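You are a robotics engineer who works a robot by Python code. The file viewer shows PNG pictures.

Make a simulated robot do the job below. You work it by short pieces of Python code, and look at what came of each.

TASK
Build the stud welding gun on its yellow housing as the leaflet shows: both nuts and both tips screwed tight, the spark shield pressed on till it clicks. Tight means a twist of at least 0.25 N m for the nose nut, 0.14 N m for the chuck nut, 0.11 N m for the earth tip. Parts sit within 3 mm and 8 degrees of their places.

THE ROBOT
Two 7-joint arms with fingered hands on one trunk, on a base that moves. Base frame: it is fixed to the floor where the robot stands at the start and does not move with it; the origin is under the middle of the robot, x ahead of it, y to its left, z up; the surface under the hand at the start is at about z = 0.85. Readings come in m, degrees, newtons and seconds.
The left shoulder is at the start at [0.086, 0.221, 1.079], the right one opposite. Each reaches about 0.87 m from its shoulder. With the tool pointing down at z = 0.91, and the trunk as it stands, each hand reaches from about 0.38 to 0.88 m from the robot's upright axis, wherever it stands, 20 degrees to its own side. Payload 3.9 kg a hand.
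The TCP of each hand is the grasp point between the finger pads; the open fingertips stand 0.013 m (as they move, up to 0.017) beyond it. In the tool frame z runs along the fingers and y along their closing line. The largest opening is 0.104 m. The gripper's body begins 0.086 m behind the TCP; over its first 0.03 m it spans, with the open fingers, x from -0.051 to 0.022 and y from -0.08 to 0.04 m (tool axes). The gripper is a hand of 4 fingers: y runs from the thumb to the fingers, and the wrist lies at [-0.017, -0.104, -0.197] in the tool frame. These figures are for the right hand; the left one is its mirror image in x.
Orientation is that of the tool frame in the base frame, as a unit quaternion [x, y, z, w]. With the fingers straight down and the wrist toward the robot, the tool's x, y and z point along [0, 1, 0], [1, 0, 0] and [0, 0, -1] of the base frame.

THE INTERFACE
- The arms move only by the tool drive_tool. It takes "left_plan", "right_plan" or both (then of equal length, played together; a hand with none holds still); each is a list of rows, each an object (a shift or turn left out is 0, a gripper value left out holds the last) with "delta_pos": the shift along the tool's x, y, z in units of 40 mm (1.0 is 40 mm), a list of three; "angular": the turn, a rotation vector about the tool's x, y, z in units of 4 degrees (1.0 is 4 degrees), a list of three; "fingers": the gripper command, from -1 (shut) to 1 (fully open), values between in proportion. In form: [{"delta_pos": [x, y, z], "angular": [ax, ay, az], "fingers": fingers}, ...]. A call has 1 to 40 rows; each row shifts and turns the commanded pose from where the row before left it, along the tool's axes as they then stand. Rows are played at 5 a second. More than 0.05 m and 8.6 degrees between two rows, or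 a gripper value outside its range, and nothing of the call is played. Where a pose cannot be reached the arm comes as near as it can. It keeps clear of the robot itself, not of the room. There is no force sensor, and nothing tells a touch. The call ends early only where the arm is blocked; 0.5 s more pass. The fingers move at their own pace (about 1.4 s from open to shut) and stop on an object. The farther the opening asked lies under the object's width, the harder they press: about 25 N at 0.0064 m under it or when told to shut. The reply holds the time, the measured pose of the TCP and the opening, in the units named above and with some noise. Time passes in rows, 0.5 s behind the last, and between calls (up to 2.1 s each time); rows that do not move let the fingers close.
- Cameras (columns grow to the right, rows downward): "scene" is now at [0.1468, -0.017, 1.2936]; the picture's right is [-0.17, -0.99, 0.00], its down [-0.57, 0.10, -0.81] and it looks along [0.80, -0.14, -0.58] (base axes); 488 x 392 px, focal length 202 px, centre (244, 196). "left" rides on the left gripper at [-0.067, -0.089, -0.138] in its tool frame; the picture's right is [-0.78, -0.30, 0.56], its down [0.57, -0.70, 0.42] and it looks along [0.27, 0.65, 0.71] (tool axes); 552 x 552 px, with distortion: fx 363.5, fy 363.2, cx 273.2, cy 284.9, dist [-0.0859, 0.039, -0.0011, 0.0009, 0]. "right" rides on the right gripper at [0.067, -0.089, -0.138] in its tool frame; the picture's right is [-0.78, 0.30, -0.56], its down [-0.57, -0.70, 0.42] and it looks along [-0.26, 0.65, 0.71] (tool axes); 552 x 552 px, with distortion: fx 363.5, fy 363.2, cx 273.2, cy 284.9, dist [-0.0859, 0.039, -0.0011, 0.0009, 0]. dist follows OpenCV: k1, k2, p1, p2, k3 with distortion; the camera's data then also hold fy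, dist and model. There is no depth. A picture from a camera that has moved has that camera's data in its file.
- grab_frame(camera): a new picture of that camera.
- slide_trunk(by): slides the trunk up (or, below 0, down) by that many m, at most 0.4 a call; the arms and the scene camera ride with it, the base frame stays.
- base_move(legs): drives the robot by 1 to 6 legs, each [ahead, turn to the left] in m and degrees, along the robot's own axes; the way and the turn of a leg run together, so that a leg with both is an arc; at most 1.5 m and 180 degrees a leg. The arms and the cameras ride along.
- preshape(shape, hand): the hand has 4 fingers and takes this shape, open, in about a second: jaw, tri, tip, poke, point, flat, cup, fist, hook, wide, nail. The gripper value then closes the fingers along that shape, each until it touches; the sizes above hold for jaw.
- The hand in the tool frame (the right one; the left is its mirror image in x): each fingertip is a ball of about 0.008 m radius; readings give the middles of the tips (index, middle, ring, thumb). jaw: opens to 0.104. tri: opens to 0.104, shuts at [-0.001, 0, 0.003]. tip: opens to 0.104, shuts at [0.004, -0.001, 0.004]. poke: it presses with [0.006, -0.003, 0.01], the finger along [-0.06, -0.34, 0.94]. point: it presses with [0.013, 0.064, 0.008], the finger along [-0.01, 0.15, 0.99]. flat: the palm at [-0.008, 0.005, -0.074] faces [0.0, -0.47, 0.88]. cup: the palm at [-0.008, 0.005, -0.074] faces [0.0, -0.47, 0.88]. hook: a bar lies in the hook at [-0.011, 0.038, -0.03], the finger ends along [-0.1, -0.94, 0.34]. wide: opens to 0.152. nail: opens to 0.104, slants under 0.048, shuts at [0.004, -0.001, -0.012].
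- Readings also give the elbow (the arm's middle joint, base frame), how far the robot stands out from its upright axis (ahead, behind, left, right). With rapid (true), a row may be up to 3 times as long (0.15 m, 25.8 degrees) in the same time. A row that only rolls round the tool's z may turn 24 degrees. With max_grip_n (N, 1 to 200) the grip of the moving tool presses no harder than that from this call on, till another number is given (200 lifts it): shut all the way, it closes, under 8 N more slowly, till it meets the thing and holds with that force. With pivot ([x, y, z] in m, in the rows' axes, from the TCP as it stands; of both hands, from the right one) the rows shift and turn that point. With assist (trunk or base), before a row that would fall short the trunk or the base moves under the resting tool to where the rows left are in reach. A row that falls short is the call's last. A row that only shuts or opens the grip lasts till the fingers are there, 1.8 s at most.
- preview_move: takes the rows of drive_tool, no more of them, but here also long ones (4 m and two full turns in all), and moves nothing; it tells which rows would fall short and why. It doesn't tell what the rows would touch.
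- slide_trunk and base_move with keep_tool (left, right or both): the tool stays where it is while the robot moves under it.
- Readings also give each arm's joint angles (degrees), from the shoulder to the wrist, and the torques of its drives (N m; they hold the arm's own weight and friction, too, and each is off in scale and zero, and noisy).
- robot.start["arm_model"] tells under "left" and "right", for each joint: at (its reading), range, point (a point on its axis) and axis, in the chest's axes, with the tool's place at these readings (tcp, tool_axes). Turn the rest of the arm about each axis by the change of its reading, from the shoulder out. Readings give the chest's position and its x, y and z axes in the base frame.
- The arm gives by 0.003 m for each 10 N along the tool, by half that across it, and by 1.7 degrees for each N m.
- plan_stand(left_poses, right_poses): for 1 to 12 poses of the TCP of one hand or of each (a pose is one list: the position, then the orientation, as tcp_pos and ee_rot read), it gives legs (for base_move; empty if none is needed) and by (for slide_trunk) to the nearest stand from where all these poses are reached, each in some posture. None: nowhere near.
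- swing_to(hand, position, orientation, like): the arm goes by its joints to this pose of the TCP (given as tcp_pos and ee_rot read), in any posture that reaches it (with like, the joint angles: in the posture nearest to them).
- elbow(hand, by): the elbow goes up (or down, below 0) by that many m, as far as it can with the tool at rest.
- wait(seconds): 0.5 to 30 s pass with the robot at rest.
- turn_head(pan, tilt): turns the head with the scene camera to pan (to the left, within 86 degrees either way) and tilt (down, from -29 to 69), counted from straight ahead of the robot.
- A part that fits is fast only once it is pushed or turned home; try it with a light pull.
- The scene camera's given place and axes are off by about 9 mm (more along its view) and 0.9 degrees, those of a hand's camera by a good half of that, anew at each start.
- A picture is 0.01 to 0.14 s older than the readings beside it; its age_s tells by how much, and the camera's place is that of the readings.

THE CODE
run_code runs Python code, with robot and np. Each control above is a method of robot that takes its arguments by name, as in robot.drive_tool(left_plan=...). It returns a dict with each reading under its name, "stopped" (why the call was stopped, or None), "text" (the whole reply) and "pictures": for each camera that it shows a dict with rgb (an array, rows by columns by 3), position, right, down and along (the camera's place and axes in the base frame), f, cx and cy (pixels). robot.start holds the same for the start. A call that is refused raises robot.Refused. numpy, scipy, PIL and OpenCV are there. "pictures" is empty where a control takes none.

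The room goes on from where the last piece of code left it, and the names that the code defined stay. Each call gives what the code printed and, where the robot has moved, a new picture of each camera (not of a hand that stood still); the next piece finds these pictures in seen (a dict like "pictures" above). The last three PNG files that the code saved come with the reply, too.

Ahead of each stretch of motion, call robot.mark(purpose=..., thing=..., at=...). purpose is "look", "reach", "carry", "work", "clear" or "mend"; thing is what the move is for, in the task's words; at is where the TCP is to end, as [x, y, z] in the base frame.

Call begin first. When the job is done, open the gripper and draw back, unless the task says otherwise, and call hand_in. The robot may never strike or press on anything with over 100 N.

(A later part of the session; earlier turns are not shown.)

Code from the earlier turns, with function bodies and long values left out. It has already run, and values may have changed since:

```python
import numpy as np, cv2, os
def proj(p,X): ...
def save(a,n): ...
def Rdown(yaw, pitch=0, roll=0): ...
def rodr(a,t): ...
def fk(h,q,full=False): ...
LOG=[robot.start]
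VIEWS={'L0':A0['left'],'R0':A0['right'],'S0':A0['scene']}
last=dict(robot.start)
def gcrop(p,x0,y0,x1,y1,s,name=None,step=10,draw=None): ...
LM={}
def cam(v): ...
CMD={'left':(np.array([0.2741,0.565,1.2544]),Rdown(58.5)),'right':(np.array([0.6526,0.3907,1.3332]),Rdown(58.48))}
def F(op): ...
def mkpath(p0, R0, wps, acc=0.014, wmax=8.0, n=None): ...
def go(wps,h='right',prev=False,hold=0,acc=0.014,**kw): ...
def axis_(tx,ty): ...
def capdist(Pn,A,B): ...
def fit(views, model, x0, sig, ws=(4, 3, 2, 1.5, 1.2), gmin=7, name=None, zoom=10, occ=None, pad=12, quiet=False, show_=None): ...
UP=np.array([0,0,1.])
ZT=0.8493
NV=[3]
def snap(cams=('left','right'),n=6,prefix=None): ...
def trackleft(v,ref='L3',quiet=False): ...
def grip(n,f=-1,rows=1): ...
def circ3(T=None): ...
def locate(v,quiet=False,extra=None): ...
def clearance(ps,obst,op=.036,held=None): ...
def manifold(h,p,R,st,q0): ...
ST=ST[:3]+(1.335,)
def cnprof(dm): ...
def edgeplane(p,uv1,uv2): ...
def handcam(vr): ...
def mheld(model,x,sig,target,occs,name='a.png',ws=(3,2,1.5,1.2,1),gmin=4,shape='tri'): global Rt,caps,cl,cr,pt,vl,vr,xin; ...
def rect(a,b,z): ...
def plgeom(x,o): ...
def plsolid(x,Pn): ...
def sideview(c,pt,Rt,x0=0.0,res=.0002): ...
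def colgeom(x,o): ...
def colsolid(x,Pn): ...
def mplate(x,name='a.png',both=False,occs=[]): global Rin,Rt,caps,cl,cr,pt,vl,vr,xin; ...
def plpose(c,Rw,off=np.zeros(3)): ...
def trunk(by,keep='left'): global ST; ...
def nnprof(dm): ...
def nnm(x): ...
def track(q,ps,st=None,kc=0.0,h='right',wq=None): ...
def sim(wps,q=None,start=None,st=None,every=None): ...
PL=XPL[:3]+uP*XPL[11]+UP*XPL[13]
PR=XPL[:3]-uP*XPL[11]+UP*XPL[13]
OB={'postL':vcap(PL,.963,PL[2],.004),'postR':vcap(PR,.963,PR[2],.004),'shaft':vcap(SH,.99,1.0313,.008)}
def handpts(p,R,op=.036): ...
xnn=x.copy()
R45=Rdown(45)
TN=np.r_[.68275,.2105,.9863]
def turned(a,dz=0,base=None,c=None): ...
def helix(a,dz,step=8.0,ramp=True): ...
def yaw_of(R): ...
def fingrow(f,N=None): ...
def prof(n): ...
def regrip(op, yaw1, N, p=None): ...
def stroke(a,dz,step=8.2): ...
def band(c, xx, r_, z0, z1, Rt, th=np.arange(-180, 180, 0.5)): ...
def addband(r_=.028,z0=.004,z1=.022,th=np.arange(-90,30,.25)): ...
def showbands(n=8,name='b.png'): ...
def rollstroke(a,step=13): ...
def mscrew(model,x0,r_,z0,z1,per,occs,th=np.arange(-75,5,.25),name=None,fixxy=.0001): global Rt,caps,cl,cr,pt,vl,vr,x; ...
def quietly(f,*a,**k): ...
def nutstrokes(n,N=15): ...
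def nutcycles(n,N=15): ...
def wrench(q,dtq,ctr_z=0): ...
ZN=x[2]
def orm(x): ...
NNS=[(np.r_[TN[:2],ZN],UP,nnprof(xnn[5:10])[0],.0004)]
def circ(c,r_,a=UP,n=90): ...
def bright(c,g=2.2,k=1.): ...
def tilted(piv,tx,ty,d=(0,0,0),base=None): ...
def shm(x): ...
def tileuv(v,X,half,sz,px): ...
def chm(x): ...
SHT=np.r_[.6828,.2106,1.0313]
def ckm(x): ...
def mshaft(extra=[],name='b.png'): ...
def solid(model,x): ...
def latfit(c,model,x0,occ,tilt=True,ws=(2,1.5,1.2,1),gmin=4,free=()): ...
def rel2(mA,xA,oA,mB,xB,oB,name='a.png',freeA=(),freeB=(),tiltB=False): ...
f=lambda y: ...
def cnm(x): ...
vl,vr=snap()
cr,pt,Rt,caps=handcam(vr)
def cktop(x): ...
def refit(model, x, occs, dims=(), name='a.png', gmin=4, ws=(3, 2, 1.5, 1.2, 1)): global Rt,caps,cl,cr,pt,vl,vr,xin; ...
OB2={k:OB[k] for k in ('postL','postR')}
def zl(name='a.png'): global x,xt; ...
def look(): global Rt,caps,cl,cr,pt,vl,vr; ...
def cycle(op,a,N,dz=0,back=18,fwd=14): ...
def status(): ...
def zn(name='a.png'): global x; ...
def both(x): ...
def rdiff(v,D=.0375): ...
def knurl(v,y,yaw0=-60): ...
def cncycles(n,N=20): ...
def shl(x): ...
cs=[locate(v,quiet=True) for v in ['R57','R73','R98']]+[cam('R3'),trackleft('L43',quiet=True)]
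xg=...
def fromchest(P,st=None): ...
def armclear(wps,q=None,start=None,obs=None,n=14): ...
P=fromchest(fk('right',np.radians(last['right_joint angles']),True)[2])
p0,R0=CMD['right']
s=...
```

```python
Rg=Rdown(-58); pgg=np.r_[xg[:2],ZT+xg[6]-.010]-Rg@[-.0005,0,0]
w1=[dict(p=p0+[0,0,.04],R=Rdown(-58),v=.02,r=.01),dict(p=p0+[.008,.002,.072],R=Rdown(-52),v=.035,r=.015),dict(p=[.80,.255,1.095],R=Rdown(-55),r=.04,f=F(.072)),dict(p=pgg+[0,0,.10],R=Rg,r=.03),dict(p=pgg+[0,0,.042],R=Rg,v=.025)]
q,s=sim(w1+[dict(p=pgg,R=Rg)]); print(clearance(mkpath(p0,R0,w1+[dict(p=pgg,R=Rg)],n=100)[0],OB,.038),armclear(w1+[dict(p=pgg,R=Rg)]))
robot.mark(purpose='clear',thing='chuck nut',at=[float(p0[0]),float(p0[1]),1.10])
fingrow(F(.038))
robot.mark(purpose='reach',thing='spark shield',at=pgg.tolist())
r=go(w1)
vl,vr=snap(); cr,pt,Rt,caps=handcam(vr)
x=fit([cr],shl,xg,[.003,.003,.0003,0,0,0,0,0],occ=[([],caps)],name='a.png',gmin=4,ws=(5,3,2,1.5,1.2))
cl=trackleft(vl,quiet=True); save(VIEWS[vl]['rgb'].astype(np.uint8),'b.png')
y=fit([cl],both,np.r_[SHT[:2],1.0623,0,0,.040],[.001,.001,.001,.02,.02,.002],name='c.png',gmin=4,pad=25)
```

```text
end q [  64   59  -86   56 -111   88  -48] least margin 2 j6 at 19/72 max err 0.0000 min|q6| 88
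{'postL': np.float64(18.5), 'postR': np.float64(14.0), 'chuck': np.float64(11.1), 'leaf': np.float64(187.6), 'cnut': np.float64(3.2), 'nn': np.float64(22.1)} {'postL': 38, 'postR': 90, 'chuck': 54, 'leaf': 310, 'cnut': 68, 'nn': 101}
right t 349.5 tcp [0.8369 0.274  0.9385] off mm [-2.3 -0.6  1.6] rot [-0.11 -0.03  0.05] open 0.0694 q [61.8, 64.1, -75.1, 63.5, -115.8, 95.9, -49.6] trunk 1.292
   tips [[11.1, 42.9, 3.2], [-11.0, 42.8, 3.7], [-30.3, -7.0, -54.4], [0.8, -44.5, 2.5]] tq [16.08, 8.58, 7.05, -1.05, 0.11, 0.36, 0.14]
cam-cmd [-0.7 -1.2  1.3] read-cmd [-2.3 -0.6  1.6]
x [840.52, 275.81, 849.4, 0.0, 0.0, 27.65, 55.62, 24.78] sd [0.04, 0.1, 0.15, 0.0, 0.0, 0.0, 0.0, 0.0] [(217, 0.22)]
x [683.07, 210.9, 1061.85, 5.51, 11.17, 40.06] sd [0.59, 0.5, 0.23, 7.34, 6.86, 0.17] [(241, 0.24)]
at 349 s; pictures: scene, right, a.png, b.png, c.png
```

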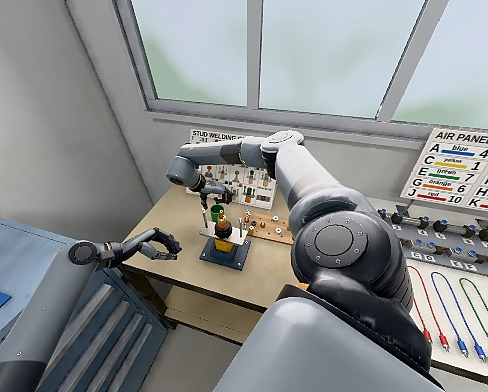

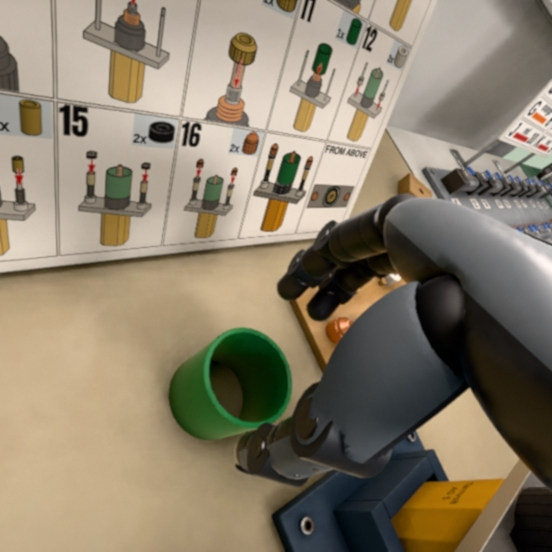

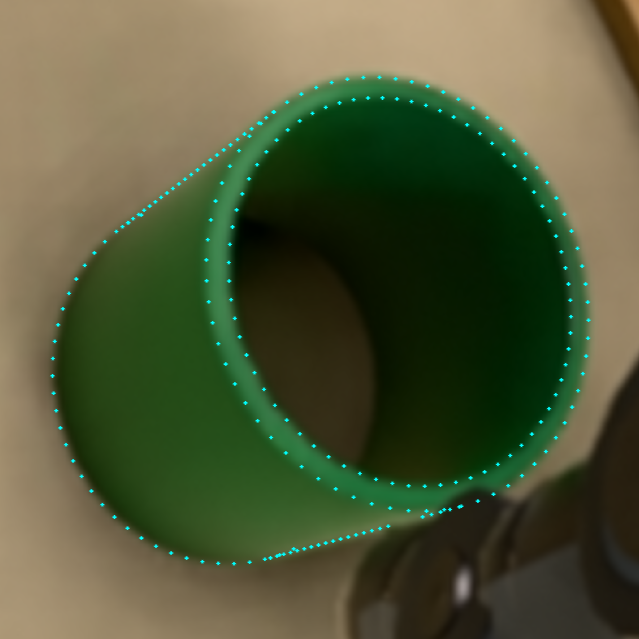

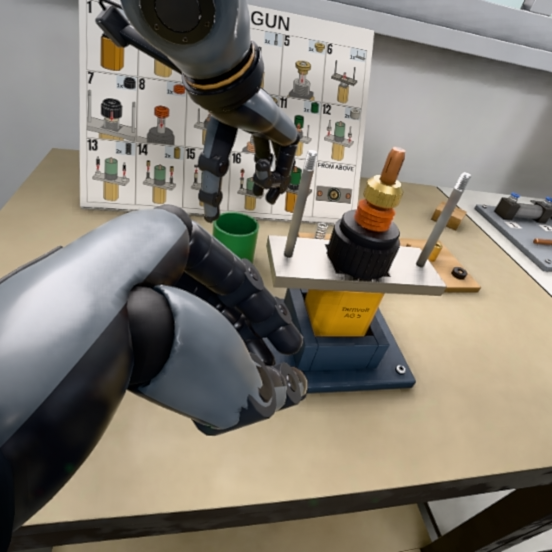

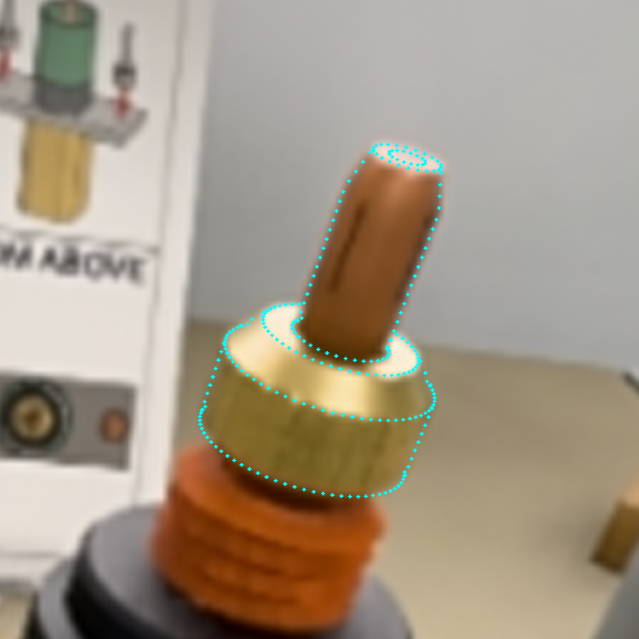

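```python
pgg=np.r_[x[:2],ZT+xg[6]-.0105]-Rg@[-.0005,0,0]
r=go([dict(p=pgg+[0,0,.027],R=Rg,v=.015,r=.008),dict(p=pgg,R=Rg,v=.012)])
grip(14); print(circ3())
vl,vr=snap(); cr,pt,Rt,caps=handcam(vr)
x=fit([cr],shl,x,[.003,.003,.0003,.02,.02,0,0,0],occ=[([],caps)],name='a.png',gmin=4,ws=(3,2,1.5,1.2))
xin=Rt.T@(x[:3]-pt); ain=Rt.T@axis_(*x[3:5]); print('xin',xin*1e3)
ZS=ZN+xnn[8]; print(ZS,ZN+xnn[6])
ph=np.r_[TN[:2]+[.0012,.0002]-(R45@xin)[:2],ZS+.006+xin[2]]
top_=1.0625+.012+xin[2]
w2=[dict(p=pgg+[0,0,.06],R=Rg,v=.03,r=.03),dict(p=[.815,.25,1.10],R=Rdown(-25),r=.05),dict(p=np.r_[ph[:2]+[.01,0],top_+.014],R=Rdown(40),r=.015),dict(p=np.r_[ph[:2],top_-.008],R=R45,v=.02,r=.008),dict(p=ph,R=R45,v=.02)]
sim(w2+[dict(p=ph-[0,0,.015],R=R45)]); ps=mkpath(*CMD['right'],w2,n=150)[0]; print(clearance(ps,OB,.046),armclear(w2))
def tubeclear(ps,xin,r_,h,rin=None):
    out={}
    for n in ('postL','postR','chuck','cnut'):
        A,B,rr=OB[n]; best=9
        for p,R in ps:
            c=p+R@xin; d=np.linalg.norm(c[:2]-np.array(B)[:2]); dr=d-r_-rr
            if rin and d<rin: dr=rin-d-rr
            dz=c[2]-max(A[2],B[2])-(rr if n in('chuck',) else 0); best=min(best,max(dr,dz) if min(dr,dz)<0 else np.hypot(dr,dz))
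        out[n]=round(best*1e3,1)
    return out
print(tubeclear(ps,xin,.0277,.0556,.0248))
```

```text
right t 350.7 tcp [0.8401 0.2763 0.8943] off mm [-0.8  0.2 -0.1] rot [-0.25  0.05  0.05] open 0.0694 q [59.3, 59.3, -76.0, 57.2, -117.0, 91.7, -49.7] trunk 1.292
   tips [[11.1, 42.9, 3.2], [-11.0, 42.8, 3.7], [-30.3, -7.0, -54.4], [0.8, -44.5, 2.5]] tq [16.95, 9.55, 6.63, -0.81, 0.1, 0.39, 0.11]
right t 352.2 tcp [0.8387 0.2766 0.8963] off mm [-2.2  0.5  1.9] rot [-0.11 -0.03  0.05] open 0.0472 q [59.4, 59.3, -76.0, 57.3, -117.0, 91.7, -49.7] trunk 1.292
   tips [[10.1, 31.3, 4.6], [-11.0, 30.5, 3.9], [-30.0, -8.0, -57.6], [0.4, -33.0, 3.2]] tq [16.77, 8.44, 6.56, -1.38, 0.07, 0.44, 0.07]
(array([ 0.00072793, -0.00016782,  0.0039    ]), np.float64(0.03283381661703797))
cam-cmd [-1.3 -0.4  0.9] read-cmd [-2.2  0.5  1.9]
x [840.4, 275.21, 849.45, 2.53, 3.62, 27.65, 55.62, 24.78] sd [0.09, 0.14, 0.21, 2.06, 1.88, 0.0, 0.0, 0.0] [(139, 0.23)]
xin [-0.86158233  0.33850195 45.8974853 ]
1.0002692110480227 0.9910961376419313
end q [  61  119  -80  132 -119   40 -117] least margin 11 j4 at 58/72 max err 0.0000 min|q6| 40
{'postL': np.float64(18.8), 'postR': np.float64(21.9), 'chuck': np.float64(15.0), 'leaf': np.float64(185.1), 'cnut': np.float64(11.8), 'nn': np.float64(41.7)} {'postL': 37, 'postR': 82, 'chuck': 49, 'leaf': 305, 'cnut': 63, 'nn': 97}
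{'postL': np.float64(30.3), 'postR': np.float64(30.7), 'chuck': np.float64(15.9), 'cnut': np.float64(8.6)}
at 352 s; pictures: scene, right, a.png
```

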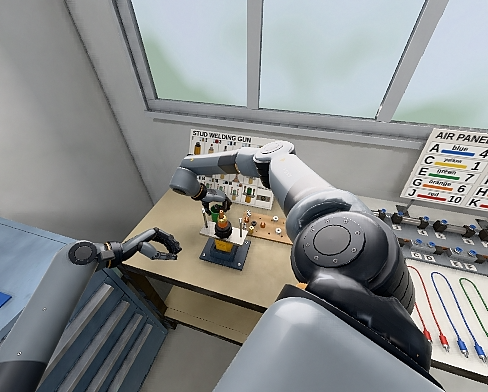

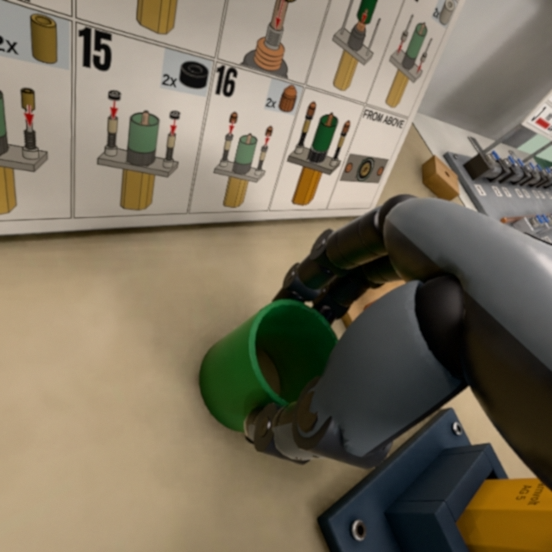

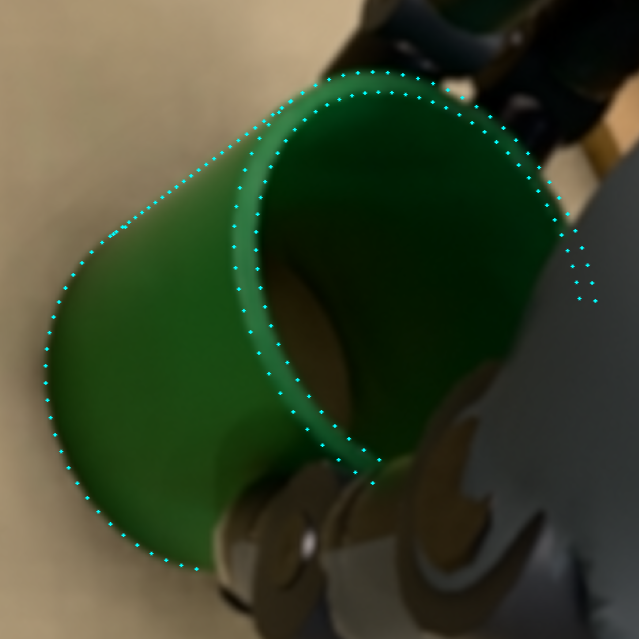

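```python
robot.mark(purpose='carry',thing='spark shield',at=[float(ph[0]),float(ph[1]),1.037])
r=go(w2)
CK=[solid(both,np.r_[SHT[:2],1.0621,0,0,.040]),(np.r_[SHT[:2],1.001],UP,[(.0149,0),(.0149,.014)],.0004)]
x=refit(shl,x,CK+NNS)
def spg(x): return x[:3],axis_(x[3],x[4]),[(.028,-.0356),(.028,-.0092),(.0247,-.0091,0),(.0247,0)],[]
xsp=np.r_[TN[:2],ZS,0,0]
d,t,dz=rel2(shl,x,CK,spg,xsp,CK+[solid(shl,x)])
```

```text
right t 356.7 tcp [0.6813 0.2106 1.0529] off mm [-1.8 -0.5  0.7] rot [-0.3  -0.12 -0.18] open 0.0464 q [63.4, 121.5, -78.9, 133.2, -113.8, 41.8, -120.5] trunk 1.292
   tips [[10.1, 31.3, 4.6], [-11.0, 30.5, 3.9], [-30.1, -3.6, -64.9], [0.4, -33.0, 3.2]] tq [6.73, 6.51, 7.26, -1.85, 0.29, -0.42, 0.1]
tool-cmd [-1.25 -1.2   0.66] [-0.19 -0.14 -0.25]
joint [ 682.45  209.24 1006.46] tilt [-0.68  0.58] in tool [-6.800e-01  1.000e-02  4.638e+01]
lateral [-1.3 -1.5] -> off [-0.22 -1.53] tilt [-0.86  0.59] dz [7.12 7.43] target [682.44 210.76] [999.17 999.39]
at 357 s; pictures: scene, right, a.png
```

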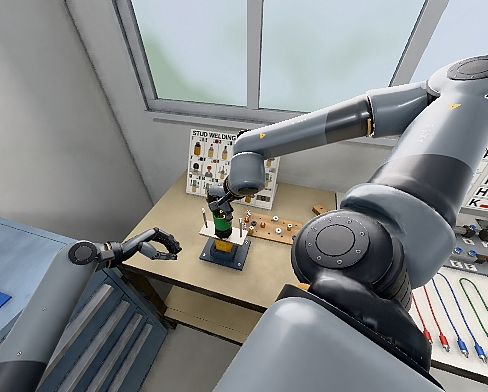

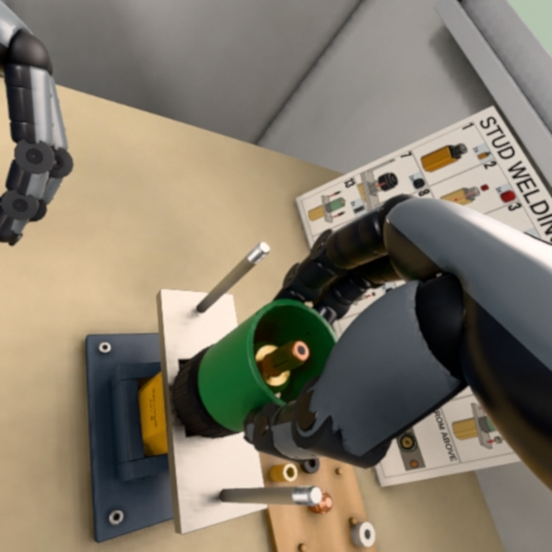

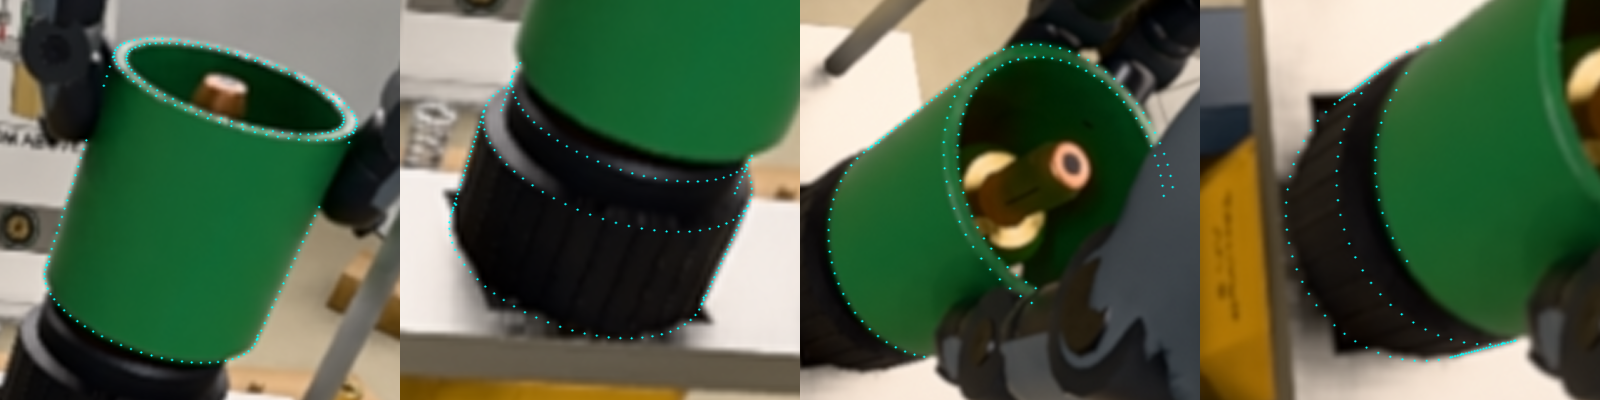

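```python
ain=Rt.T@axis_(*x[3:5]); p,R=CMD['right']; piv=p+R@xin
p1,R1=tilted(piv,.7,-.55,(.0002,.0011,-.0015))
r=go([dict(p=p1,R=R1,v=.002,w=.8,r=.0005),dict(p=p1-[0,0,.0033],R=R1,v=.002)])
x=refit(shl,x,CK+NNS)
d,t,dz=rel2(shl,x,CK,spg,xsp,CK+[solid(shl,x)])
```

```text
right t 357.8 tcp [0.6815 0.2105 1.0478] off mm [-2.4 -1.2  0.4] rot [-0.29 -0.06 -0.18] open 0.0464 q [62.8, 121.1, -79.4, 132.8, -114.2, 40.7, -120.1] trunk 1.292
   tips [[10.1, 31.3, 4.6], [-11.0, 30.5, 3.9], [-30.1, -3.6, -64.9], [0.4, -33.0, 3.2]] tq [6.93, 6.78, 7.43, -2.26, 0.41, -0.39, 0.03]
tool-cmd [-1.82 -1.66  0.2 ] [-0.26 -0.31 -0.26]
joint [ 682.15  209.78 1001.52] tilt [-0.2   0.13] in tool [-0.65 -0.07 46.05]
lateral [-0.95 -0.81] -> off [-0.45 -0.87] tilt [-0.34  0.11] dz [1.76 0.51] target [682.33 210.65] [ 999.62 1001.37]
at 358 s; pictures: scene, right, a.png
```

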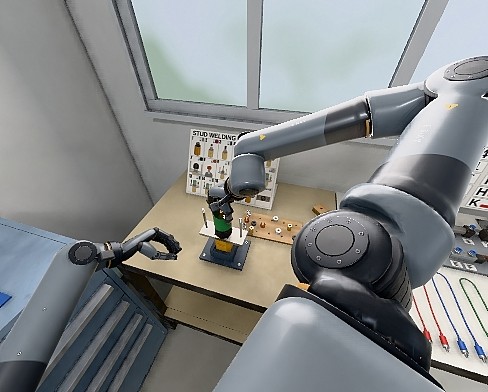

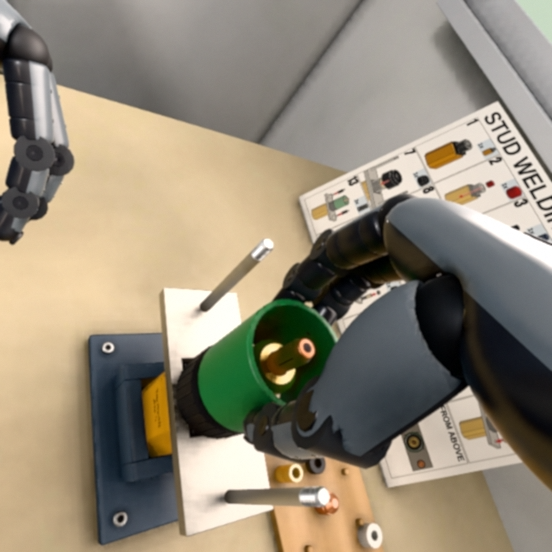

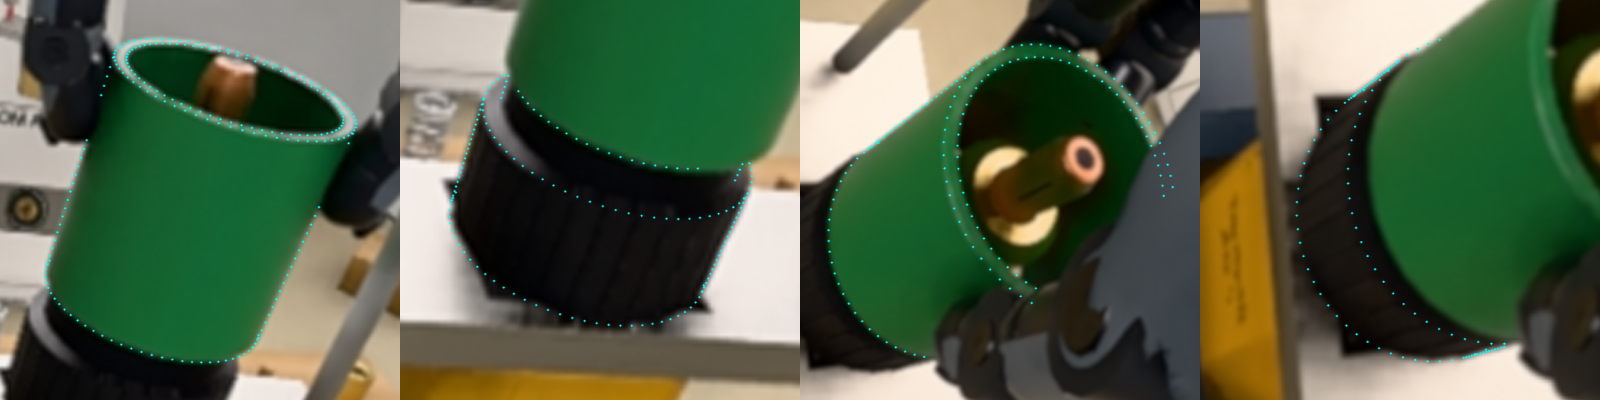

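```python
ain=Rt.T@axis_(*x[3:5]); p,R=CMD['right']
r=go([dict(p=p+[.0007,.001,-.0005],R=R,v=.002)])
x=refit(shl,x,CK+NNS)
d,t,dz=rel2(shl,x,CK,spg,xsp,CK+[solid(shl,x)])
```

```text
right t 359.2 tcp [0.6819 0.2129 1.0483] off mm [-2.7  0.2  1.4] rot [-0.23 -0.21 -0.18] open 0.0461 q [62.8, 120.6, -79.3, 132.5, -114.4, 40.9, -119.8] trunk 1.292
   tips [[10.1, 31.3, 4.6], [-11.0, 30.5, 3.9], [-30.1, -3.6, -64.9], [0.4, -33.0, 3.2]] tq [6.16, 5.81, 7.01, -2.18, 0.25, -0.54, 0.1]
tool-cmd [-2.08 -0.41  0.46] [-0.27 -0.35 -0.25]
joint [ 682.84  211.79 1001.25] tilt [-0.25  0.22] in tool [-0.98 -0.09 46.08]
lateral [1.1  1.01] -> off [0.45 1.07] tilt [-0.48  0.21] dz [2.15 0.36] target [682.13 210.69] [ 998.93 1001.32]
at 359 s; pictures: scene, a.png
```

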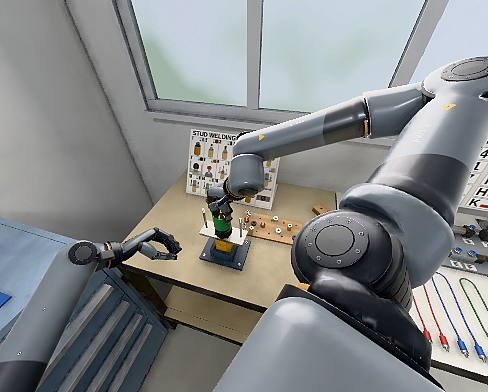

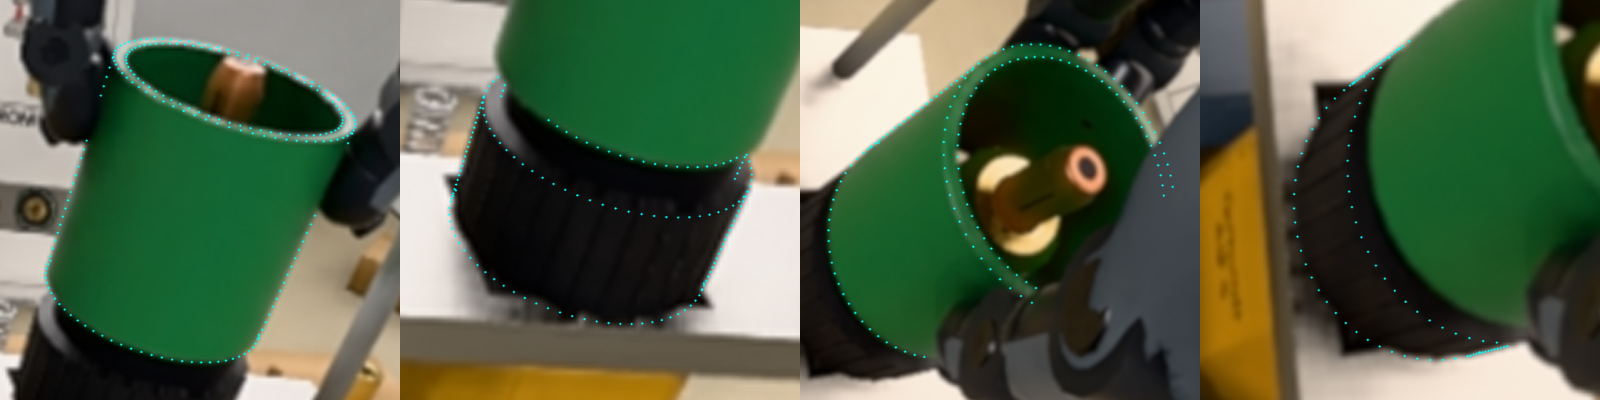

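```python
ain=Rt.T@axis_(*x[3:5]); p,R=CMD['right']
r=go([dict(p=p+[-.0001,-.0004,-.001],R=R,v=.001,r=.0003),dict(p=p+[-.0002,-.0004,-.0038],R=R,v=.001)])
x=refit(shl,x,CK+NNS)
d,t,dz=rel2(shl,x,CK,spg,xsp,CK+[solid(shl,x)])
```

```text
right t 360.5 tcp [0.682  0.2138 1.0429] off mm [-2.4  1.5 -0.2] rot [-0.29 -0.06 -0.18] open 0.0461 q [62.4, 120.1, -79.5, 132.3, -115.4, 40.7, -119.1] trunk 1.292
   tips [[10.1, 31.3, 4.6], [-11.0, 30.5, 3.9], [-30.1, -3.6, -64.9], [0.4, -33.0, 3.2]] tq [7.13, 6.08, 7.69, -1.69, 0.27, -0.36, 0.08]
tool-cmd [-1.67 -0.39  0.33] [-0.26 -0.27 -0.25]
joint [683.07 211.43 997.02] tilt [-0.11  0.25] in tool [-1.030e+00 -1.000e-02  4.638e+01]
lateral [0.77 0.7 ] -> off [0.31 0.74] tilt [-0.35  0.22] dz [-3.1  -4.16] target [682.41 210.66] [ 999.97 1001.7 ]
at 361 s; pictures: scene, right, a.png
```

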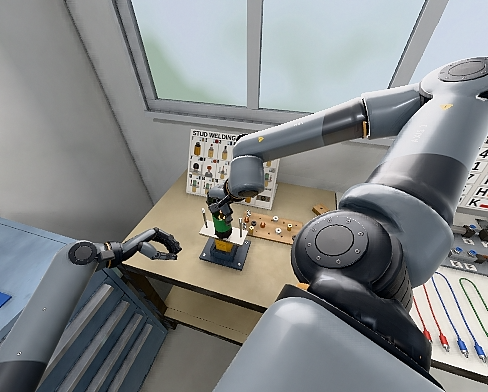

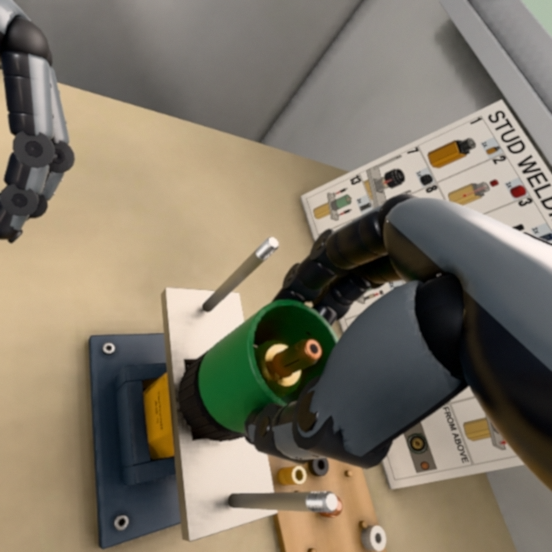

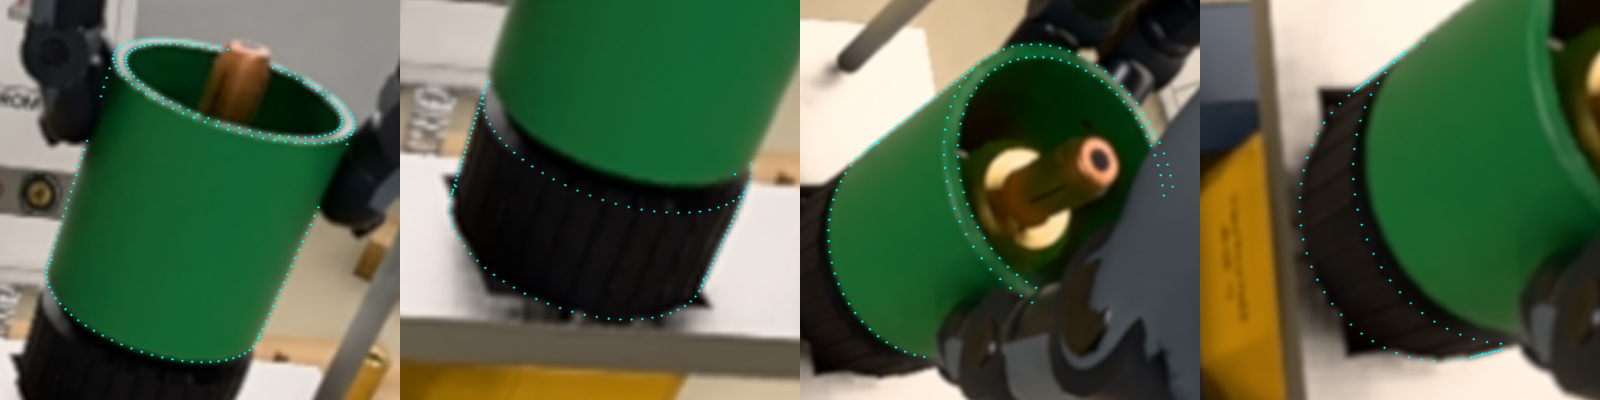

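```python
p,R=CMD['right']; robot.mark(purpose='work',thing='spark shield',at=[float(p[0]),float(p[1]),1.036])
r=go([dict(p=p+[-.0003,-.0006,-.002],R=R,v=.002,r=.0005),dict(p=p+[-.0003,-.0006,-.010],R=R,v=.002)],max_grip_n=25)
x=refit(shl,x,CK+NNS)
d,t,dz=rel2(shl,x,CK,spg,xsp,CK+[solid(shl,x)])
```

```text
right t 361.9 tcp [0.6811 0.2122 1.0374] off mm [-3.   0.5  4.3] rot [-0.1  -0.51 -0.18] open 0.0423 q [61.8, 119.4, -79.8, 132.2, -117.3, 40.3, -117.6] trunk 1.2911
   tips [[10.1, 31.3, 4.6], [-11.1, 29.7, 3.8], [-30.1, -3.6, -64.9], [-1.2, -33.1, 3.5]] tq [3.63, 4.57, 4.65, -1.25, 0.18, -0.16, 0.05]
tool-cmd [-1.74 -0.86  4.54] [-0.05 -0.48 -0.23]
joint [682.89 210.55 991.85] tilt [0.07 0.09] in tool [-1.020e+00  2.000e-02  4.575e+01]
lateral [-0.08 -0.02] -> off [-0.09 -0.03] tilt [0.02 0.04] dz [ -9.39 -10.12] target [682.86 210.61] [1001.15 1002.24]
at 362 s; pictures: scene, right, a.png
```

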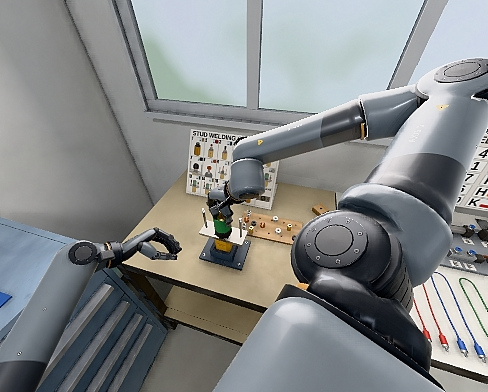

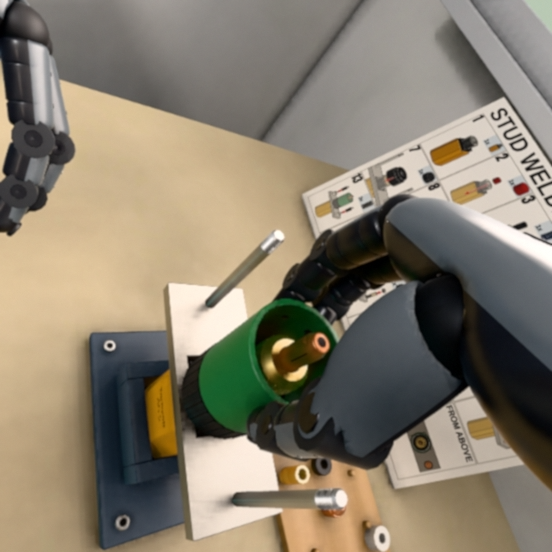

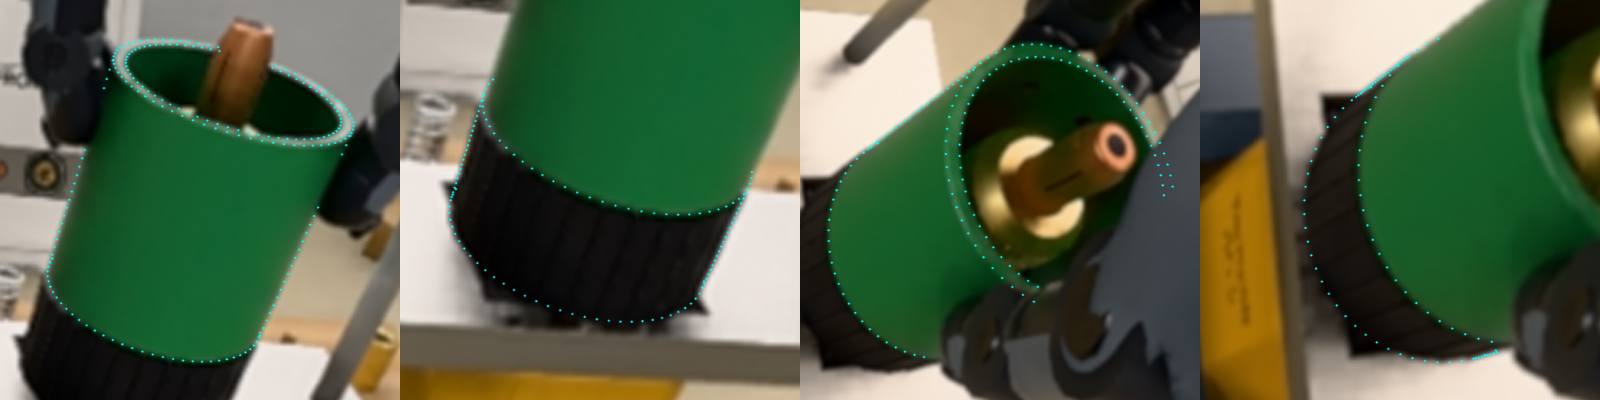

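```python
def shz(name=None):
    look(); a,_,im=latfit(cl,shl,np.r_[TN[:2],x[2],0,0,xg[5:]],(CK+NNS,caps)); b=fit([cl,cr],shl,a,[.001,.001,.002,.02,.02,0,0,0],occ=[(CK+NNS,caps)]*2,ws=(2,1.5,1.2,1),gmin=4,quiet=True)
    print('shield z left %.2f joint'%(a[2]*1e3),np.round(b[:3]*1e3,2),np.round(np.degrees(b[3:5]),2),'in tool %.2f'%((Rt.T@(b[:3]-pt))[2]*1e3),'tq',last['right_joint torques'][:4]); return im
p,R=CMD['right']
r=go([dict(p=p+[0,0,-.004],R=R,v=.002)]); i1=shz()
print('neutral cmd z',pt[2]-.0003)
save(i1,'a.png')
```

```text
right t 362.9 tcp [0.6813 0.2125 1.0369] off mm [-2.8  0.8  7.8] rot [ 0.14 -0.24  0.18] open 0.0427 q [61.5, 119.4, -79.9, 131.9, -117.1, 39.5, -118.0] trunk 1.2915
   tips [[9.8, 29.4, 4.4], [-11.1, 29.7, 3.8], [-30.1, -3.6, -64.9], [-1.2, -33.1, 3.5]] tq [1.98, 3.25, 2.85, -0.55, 0.42, -0.17, -0.09]
tool-cmd [-1.67 -0.45  7.95] [ 0.14 -0.45  0.05]
shield z left 991.74 joint [682.8  210.62 991.88] [0.06 0.11] in tool 45.13 tq [1.98, 3.25, 2.85, -0.55]
neutral cmd z 1.0367220334439189
at 363 s; pictures: scene, a.png
```

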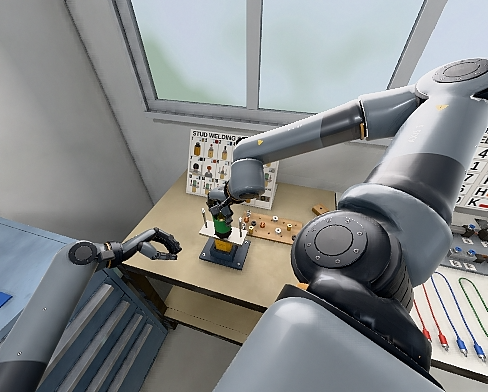

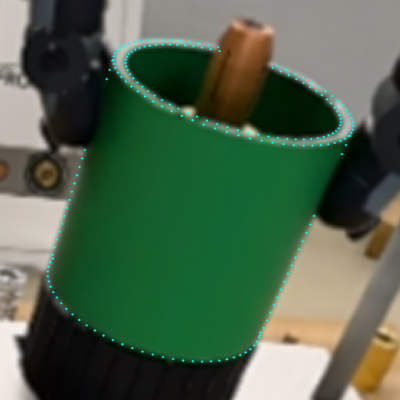

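```python
p,R=CMD['right']
r=go([dict(p=np.r_[p[:2],1.0402],R=R,v=.004)]); i1=shz(); save(i1,'a.png')
```

```text
right t 363.8 tcp [0.6829 0.2117 1.0388] off mm [-1.2 -0.  -1.4] rot [-0.13 -0.01  0.48] open 0.042 q [61.5, 120.1, -79.6, 132.1, -115.5, 39.4, -119.6] trunk 1.2926
   tips [[9.8, 29.4, 4.4], [-11.1, 29.7, 3.8], [-30.1, -3.6, -64.9], [0.2, -33.5, 2.5]] tq [8.08, 7.97, 9.41, -2.29, 0.37, -0.85, 0.19]
tool-cmd [-1.09 -1.01 -2.  ] [-0.12 -0.01  0.4 ]
shield z left 991.42 joint [682.88 210.51 991.53] [0.04 0.07] in tool 46.66 tq [8.08, 7.97, 9.41, -2.29]
at 364 s; pictures: scene, a.png
```

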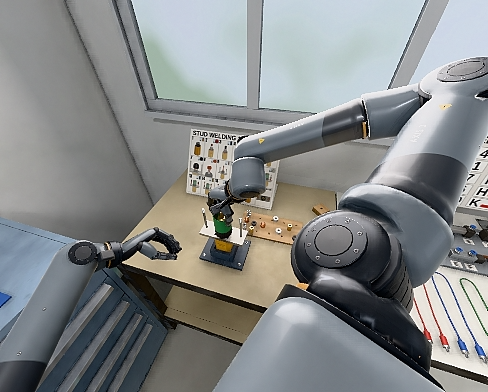

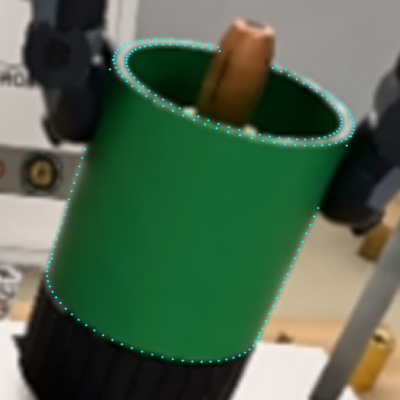

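```python
def cylclear(caps_,c,r_,ztop):
    best=9
    for a,b,rr in caps_:
        Q=a+np.linspace(0,1,8)[:,None]*(b-a); dr=np.linalg.norm(Q[:,:2]-c[:2],axis=1)-r_; dz=Q[:,2]-ztop
        d=np.where((dr>0)&(dz>0),np.hypot(dr,dz),np.maximum(dr,dz))-rr; best=min(best,d.min())
    return best
def hclear(p,R,op,extra=()):
    cp=handpts(p,R,op); o={'shield':cylclear(cp,TN,.0278,1.0474),'chuck':cylclear(cp,TN,.007,1.0625),'PL':cylclear(cp,np.array(PL),.004,1.052),'PR':cylclear(cp,np.array(PR),.004,1.052)}
    for n,c,r_,zt in extra: o[n]=cylclear(cp,np.array(c),r_,zt)
    return o
for nm,P in (('PL',PL),('PR',PR)):
    print(nm)
    for yw in range(-70,71,10):
        row=[]
        for z in (1.07,1.055,1.04,1.025,1.01,.995,.98):
            o=hclear(np.r_[P[:2],z],Rdown(yw),.028); row.append(int(1e3*min(o['shield'],o['chuck'])))
        mg=[]
        for zt in (1.292,1.35):
            M=manifold('right',np.r_[P[:2],1.06],Rdown(yw),ST[:3]+(zt,),np.radians([20,100,-40,122,-125,70,-80])); mg.append(int(max(m[2].min() for m in M)) if M else None)
        print('  ',yw,row,mg)
print({k:np.round(v,4) for k,v in LM.items()})
```

```text
PL
   -70 [13, 2, -2, -9, -14, -14, -14] [19, 23]
   -60 [13, 3, -1, -5, -13, -15, -16] [21, 25]
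   -50 [14, 5, 2, 0, -15, -17, -19] [22, 26]
   -40 [16, 8, 6, 0, -15, -17, -18] [24, 27]
   -30 [19, 12, 9, 0, -13, -13, -13] [26, 30]
   -20 [22, 16, 14, 0, -8, -8, -8] [27, 31]
   -10 [25, 20, 15, 2, -5, -5, -5] [27, 30]
   0 [29, 24, 18, 4, -4, -4, -4] [24, 27]
   10 [28, 22, 16, 6, -3, -3, -3] [22, 24]
   20 [25, 19, 11, 7, 0, 0, -1] [20, 22]
   30 [22, 15, 6, 5, 3, 2, 2] [20, 22]
   40 [19, 12, 2, 1, 0, -3, -3] [21, 23]
   50 [17, 9, 0, -2, -4, -9, -9] [24, 25]
   60 [16, 6, -2, -5, -7, -14, -14] [27, 27]
   70 [15, 5, -3, -7, -10, -17, -17] [5, 14]
PR
   -70 [17, 8, -1, -3, -5, -10, -10] [16, 23]
   -60 [19, 11, 1, 0, -1, -5, -5] [17, 24]
   -50 [21, 14, 6, 5, 3, 1, 1] [17, 23]
   -40 [24, 18, 10, 10, 9, 8, 8] [16, 19]
   -30 [27, 22, 15, 15, 15, 14, 14] [13, 15]
   -20 [30, 25, 21, 20, 20, 20, 20] [11, 12]
   -10 [26, 21, 21, 21, 21, 21, 19] [9, 10]
   0 [23, 17, 17, 17, 17, 17, 14] [6, 10]
   10 [20, 13, 13, 12, 12, 12, 10] [4, 8]
   20 [17, 9, 8, 7, 6, 5, 5] [3, 6]
   30 [15, 6, 3, 1, 0, 0, 0] [3, 5]
   40 [14, 4, 0, -4, -6, -6, -6] [4, 6]
   50 [13, 3, -2, -8, -12, -12, -12] [6, 9]
   60 [13, 3, -3, -10, -15, -16, -16] [-8, 12]
   70 [13, 3, -3, -10, -15, -17, -17] [-4, 7]
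{'leafBR': array([0.9074, 0.0504, 0.8545]), 'boardFR': array([ 0.7298, -0.064 ,  0.8569]), 'boardBR': array([ 0.8468, -0.0817,  0.8574]), 'boardFL': array([0.7658, 0.1818, 0.8568]), 'red': array([ 9.498e-01, -7.000e-04,  8.589e-01]), 'nnut': array([ 0.9467, -0.0711,  0.8856]), 'w1': array([0.8441, 0.0307, 0.8727]), 'w2': array([0.7825, 0.0195, 0.8728]), 'sl1': array([ 0.8012, -0.0235,  0.8847]), 'sl2': array([0.773 , 0.1245, 0.8847]), 'ring1': array([ 0.7585, -0.0435,  0.867 ]), 'cnut': array([ 1.0481, -0.0715,  0.8635]), 'bush': array([ 1.0427, -0.1713,  0.8669]), 'sFR': array([0.6267, 0.1531, 0.8656]), 'sBR': array([0.7171, 0.1379, 0.8657]), 'sFL': array([0.6485, 0.2831, 0.8657]), 'postL': array([0.6657, 0.0452, 0.9495]), 'pFL': array([0.6436, 0.0676, 0.8605]), 'pBL': array([0.6975, 0.0475, 0.8609]), 'hFL': array([0.6335, 0.0166, 0.8609]), 'peg1': array([ 0.826 , -0.0535,  0.8621]), 'peg2': array([ 0.8342, -0.0043,  0.862 ]), 'peg3': array([0.7654, 0.0063, 0.8624]), 'peg4': array([0.7723, 0.0553, 0.8621]), 'peg5': array([0.8486, 0.0946, 0.8622]), 'peg6': array([0.7798, 0.1047, 0.8622]), 'postR': array([ 0.622 , -0.0713,  0.9496]), 'pBR': array([ 0.6449, -0.0938,  0.8608]), 'pFR': array([ 0.5905, -0.0742,  0.8603]), 'piston': array([ 0.8434, -0.1839,  0.9393]), 'orange': array([ 0.7094, -0.1462,  0.8652]), 'pn1': array([ 0.7685, -0.2613,  0.8636]), 'pn2': array([ 0.9545, -0.2915,  0.8635]), 'chuck': array([ 0.9217, -0.1631,  0.9027]), 'tabBR': array([ 1.0719, -0.2589,  0.8488]), 'leafB2': array([1.1049, 0.0208, 0.8444]), 'mull': array([ 1.1126, -0.3223,  1.1908]), 'hBL': array([0.6727, 0.002 , 0.8608]), 'hBR': array([ 0.655 , -0.0433,  0.861 ]), 'hFR': array([ 0.6162, -0.0288,  0.8612]), 'sBL': array([0.7389, 0.2678, 0.8657]), 'cBR': array([0.699 , 0.1838, 0.9593]), 'cFR':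 array([0.6591, 0.1912, 0.9602]), 'cBL': array([0.7065, 0.2302, 0.9604]), 'sp1': array([0.787 , 0.1539, 0.8867]), 'green': array([0.841 , 0.2762, 0.8992]), 'boardBL': array([0.8841, 0.1645, 0.8571]), 'ring2': array([0.8146, 0.118 , 0.8668]), 'sp2': array([0.8564, 0.1438, 0.8866]), 'cFL': array([0.6691, 0.236 , 0.9583]), 'leafTR': array([1.0533, 0.0261, 1.1136]), 'hx0': array([0.6916, 0.2211, 0.9861]), 'hx1': array([0.697 , 0.2081, 0.985 ]), 'hx2': array([0.6882, 0.1972, 0.9851]), 'hx3': array([0.6739, 0.1993, 0.9858]), 'hx4': array([0.6689, 0.2127, 0.987 ]), 'hx5': array([0.6773, 0.2231, 0.9874]), 'lf00': array([0.9367, 0.0887, 0.8937]), 'lf01': array([0.9797, 0.0812, 0.9692]), 'lf02': array([1.0231, 0.0735, 1.0447]), 'lf10': array([0.9482, 0.1554, 0.8938]), 'lf11': array([0.9908, 0.148 , 0.9693]), 'lf12': array([1.0343, 0.1406, 1.0449]), 'lf20': array([0.9589, 0.2225, 0.8941]), 'lf21': array([1.0025, 0.2151, 0.9693]), 'lf22': array([1.0451, 0.2078, 1.0452]), 'lf30': array([0.9702, 0.2895, 0.8941]), 'lf31': array([1.0132, 0.2822, 0.9697]), 'lf32': array([1.057 , 0.2751, 1.0453]), 'lf40': array([0.9815, 0.3567, 0.8941]), 'lf41': array([1.0245, 0.3495, 0.9699]), 'lf42': array([1.0673, 0.3423, 1.0458]), 'lf51': array([1.0354, 0.4169, 0.9702]), 'lf52': array([1.0782, 0.4097, 1.046 ])}
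at 364 s; pictures: none, as the robot has not moved
```

```python
print(last['stands out'],last['robot x, y, heading'],last['left_joint angles'])
PS={'PR45':(np.r_[PR[:2],1.07],45),'PR20':(np.r_[PR[:2],1.06],20),'PR-10':(np.r_[PR[:2],1.0],-10),'PR-50':(np.r_[PR[:2],1.06],-50),'PL45':(np.r_[PL[:2],1.07],45),'PL-50':(np.r_[PL[:2],1.06],-50),'ring1-20':([.759,-.043,.872],-20),'ring1+10':([.759,-.043,.872],10),'w1':([.844,.031,.872],-10),'sp2':([.857,.144,.885],-10),'sl2':([.773,.125,.885],-30)}
print(list(PS))
qq=np.radians([20,100,-40,110,-125,60,-80])
for back,dz in [(0,0),(0,.05),(.06,0),(.06,.04),(.10,0),(.10,.04),(.14,.02)]:
    h=np.radians(ST[2]); st=(ST[0]-back*np.cos(h),ST[1]-back*np.sin(h),ST[2],1.2926+dz); out=[]
    for n,(p,yw) in PS.items():
        M=manifold('right',np.array(p),Rdown(yw),st,qq); out.append(int(max(m[2].min() for m in M)) if M else None)
    M=manifold('left',*CMD['left'],st,np.radians(last['left_joint angles']))
    print(back,dz,out,'left',int(max(m[2].min() for m in M)) if M else None)
```

```text
[0.594, 0.243, 0.311, 0.563] [0.1594, 0.0321, 58.4] [42.9, 12.9, -45.1, 84.7, 84.6, -60.9, 5.8]
['PR45', 'PR20', 'PR-10', 'PR-50', 'PL45', 'PL-50', 'ring1-20', 'ring1+10', 'w1', 'sp2', 'sl2']
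0 0 [4, 3, 10, 17, 22, 22, 21, 0, 28, 36, 38] left 48
0 0.05 [6, 5, 13, 22, 23, 26, 14, 15, 22, 34, 36] left 44
0.06 0 [15, 15, 20, 20, 33, 22, 27, 7, 34, 42, 43] left 40
0.06 0.04 [17, 17, 23, 24, 34, 26, 21, 13, 31, 40, 41] left 36
0.1 0 [23, 22, 28, 23, 41, 24, 29, 20, 39, 45, 44] left 31
0.1 0.04 [25, 22, 30, 26, 42, 25, 26, 15, 37, 44, 44] left None
0.14 0.02 [32, 29, 37, 25, 44, 24, 32, 21, 43, 48, 46] left None
at 364 s; pictures: none, as the robot has not moved
```

```python
ks=[k for k in VIEWS if k[0] not in 'LR']; print(ks)
h=np.radians(58.4); f_=np.array([np.cos(h),np.sin(h),0]); l_=np.array([-np.sin(h),np.cos(h),0]); c0=np.array([.1594,.0321,0])
E=np.array([c0-f_*(.243+.08)+l_*t for t in np.linspace(-.3,.3,25)]+[c0-f_*t-l_*.3 for t in np.linspace(-.2,.32,25)])
ims=[]
for k in ks[:6]+['R0','L0']:
    c=cam(k); ok=(E-c['position'])@c['along']>.1; uv=proj(c,E[ok]) if ok.any() else np.zeros((0,2))
    im=gcrop(c,0,0,c['rgb'].shape[1]-1,c['rgb'].shape[0]-1,1,draw=[(uv,(255,0,255))]); ims.append(cv2.resize(im,(488,392)))
while len(ims)%3: ims.append(ims[0]*0)
save(np.vstack([np.hstack(ims[i:i+3]) for i in range(0,len(ims),3)]),'a.png')
print([ (L['time'],L['robot x, y, heading']) for L in LOG[:8]])
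```

```text
['S0', 'S1', 'S2', 'S3']
[(0.0, [0.0007, -0.0012, -0.1]), (2.9, [0.0007, -0.0012, -0.1]), (8.6, [0.1594, 0.032, 58.4]), (10.1, [0.1594, 0.032, 58.4]), (11.0, [0.1594, 0.032, 58.4]), (14.3, [0.1594, 0.032, 58.4]), (17.1, [0.1594, 0.032, 58.4]), (18.4, [0.1594, 0.032, 58.4])]
at 364 s; pictures: a.png
```

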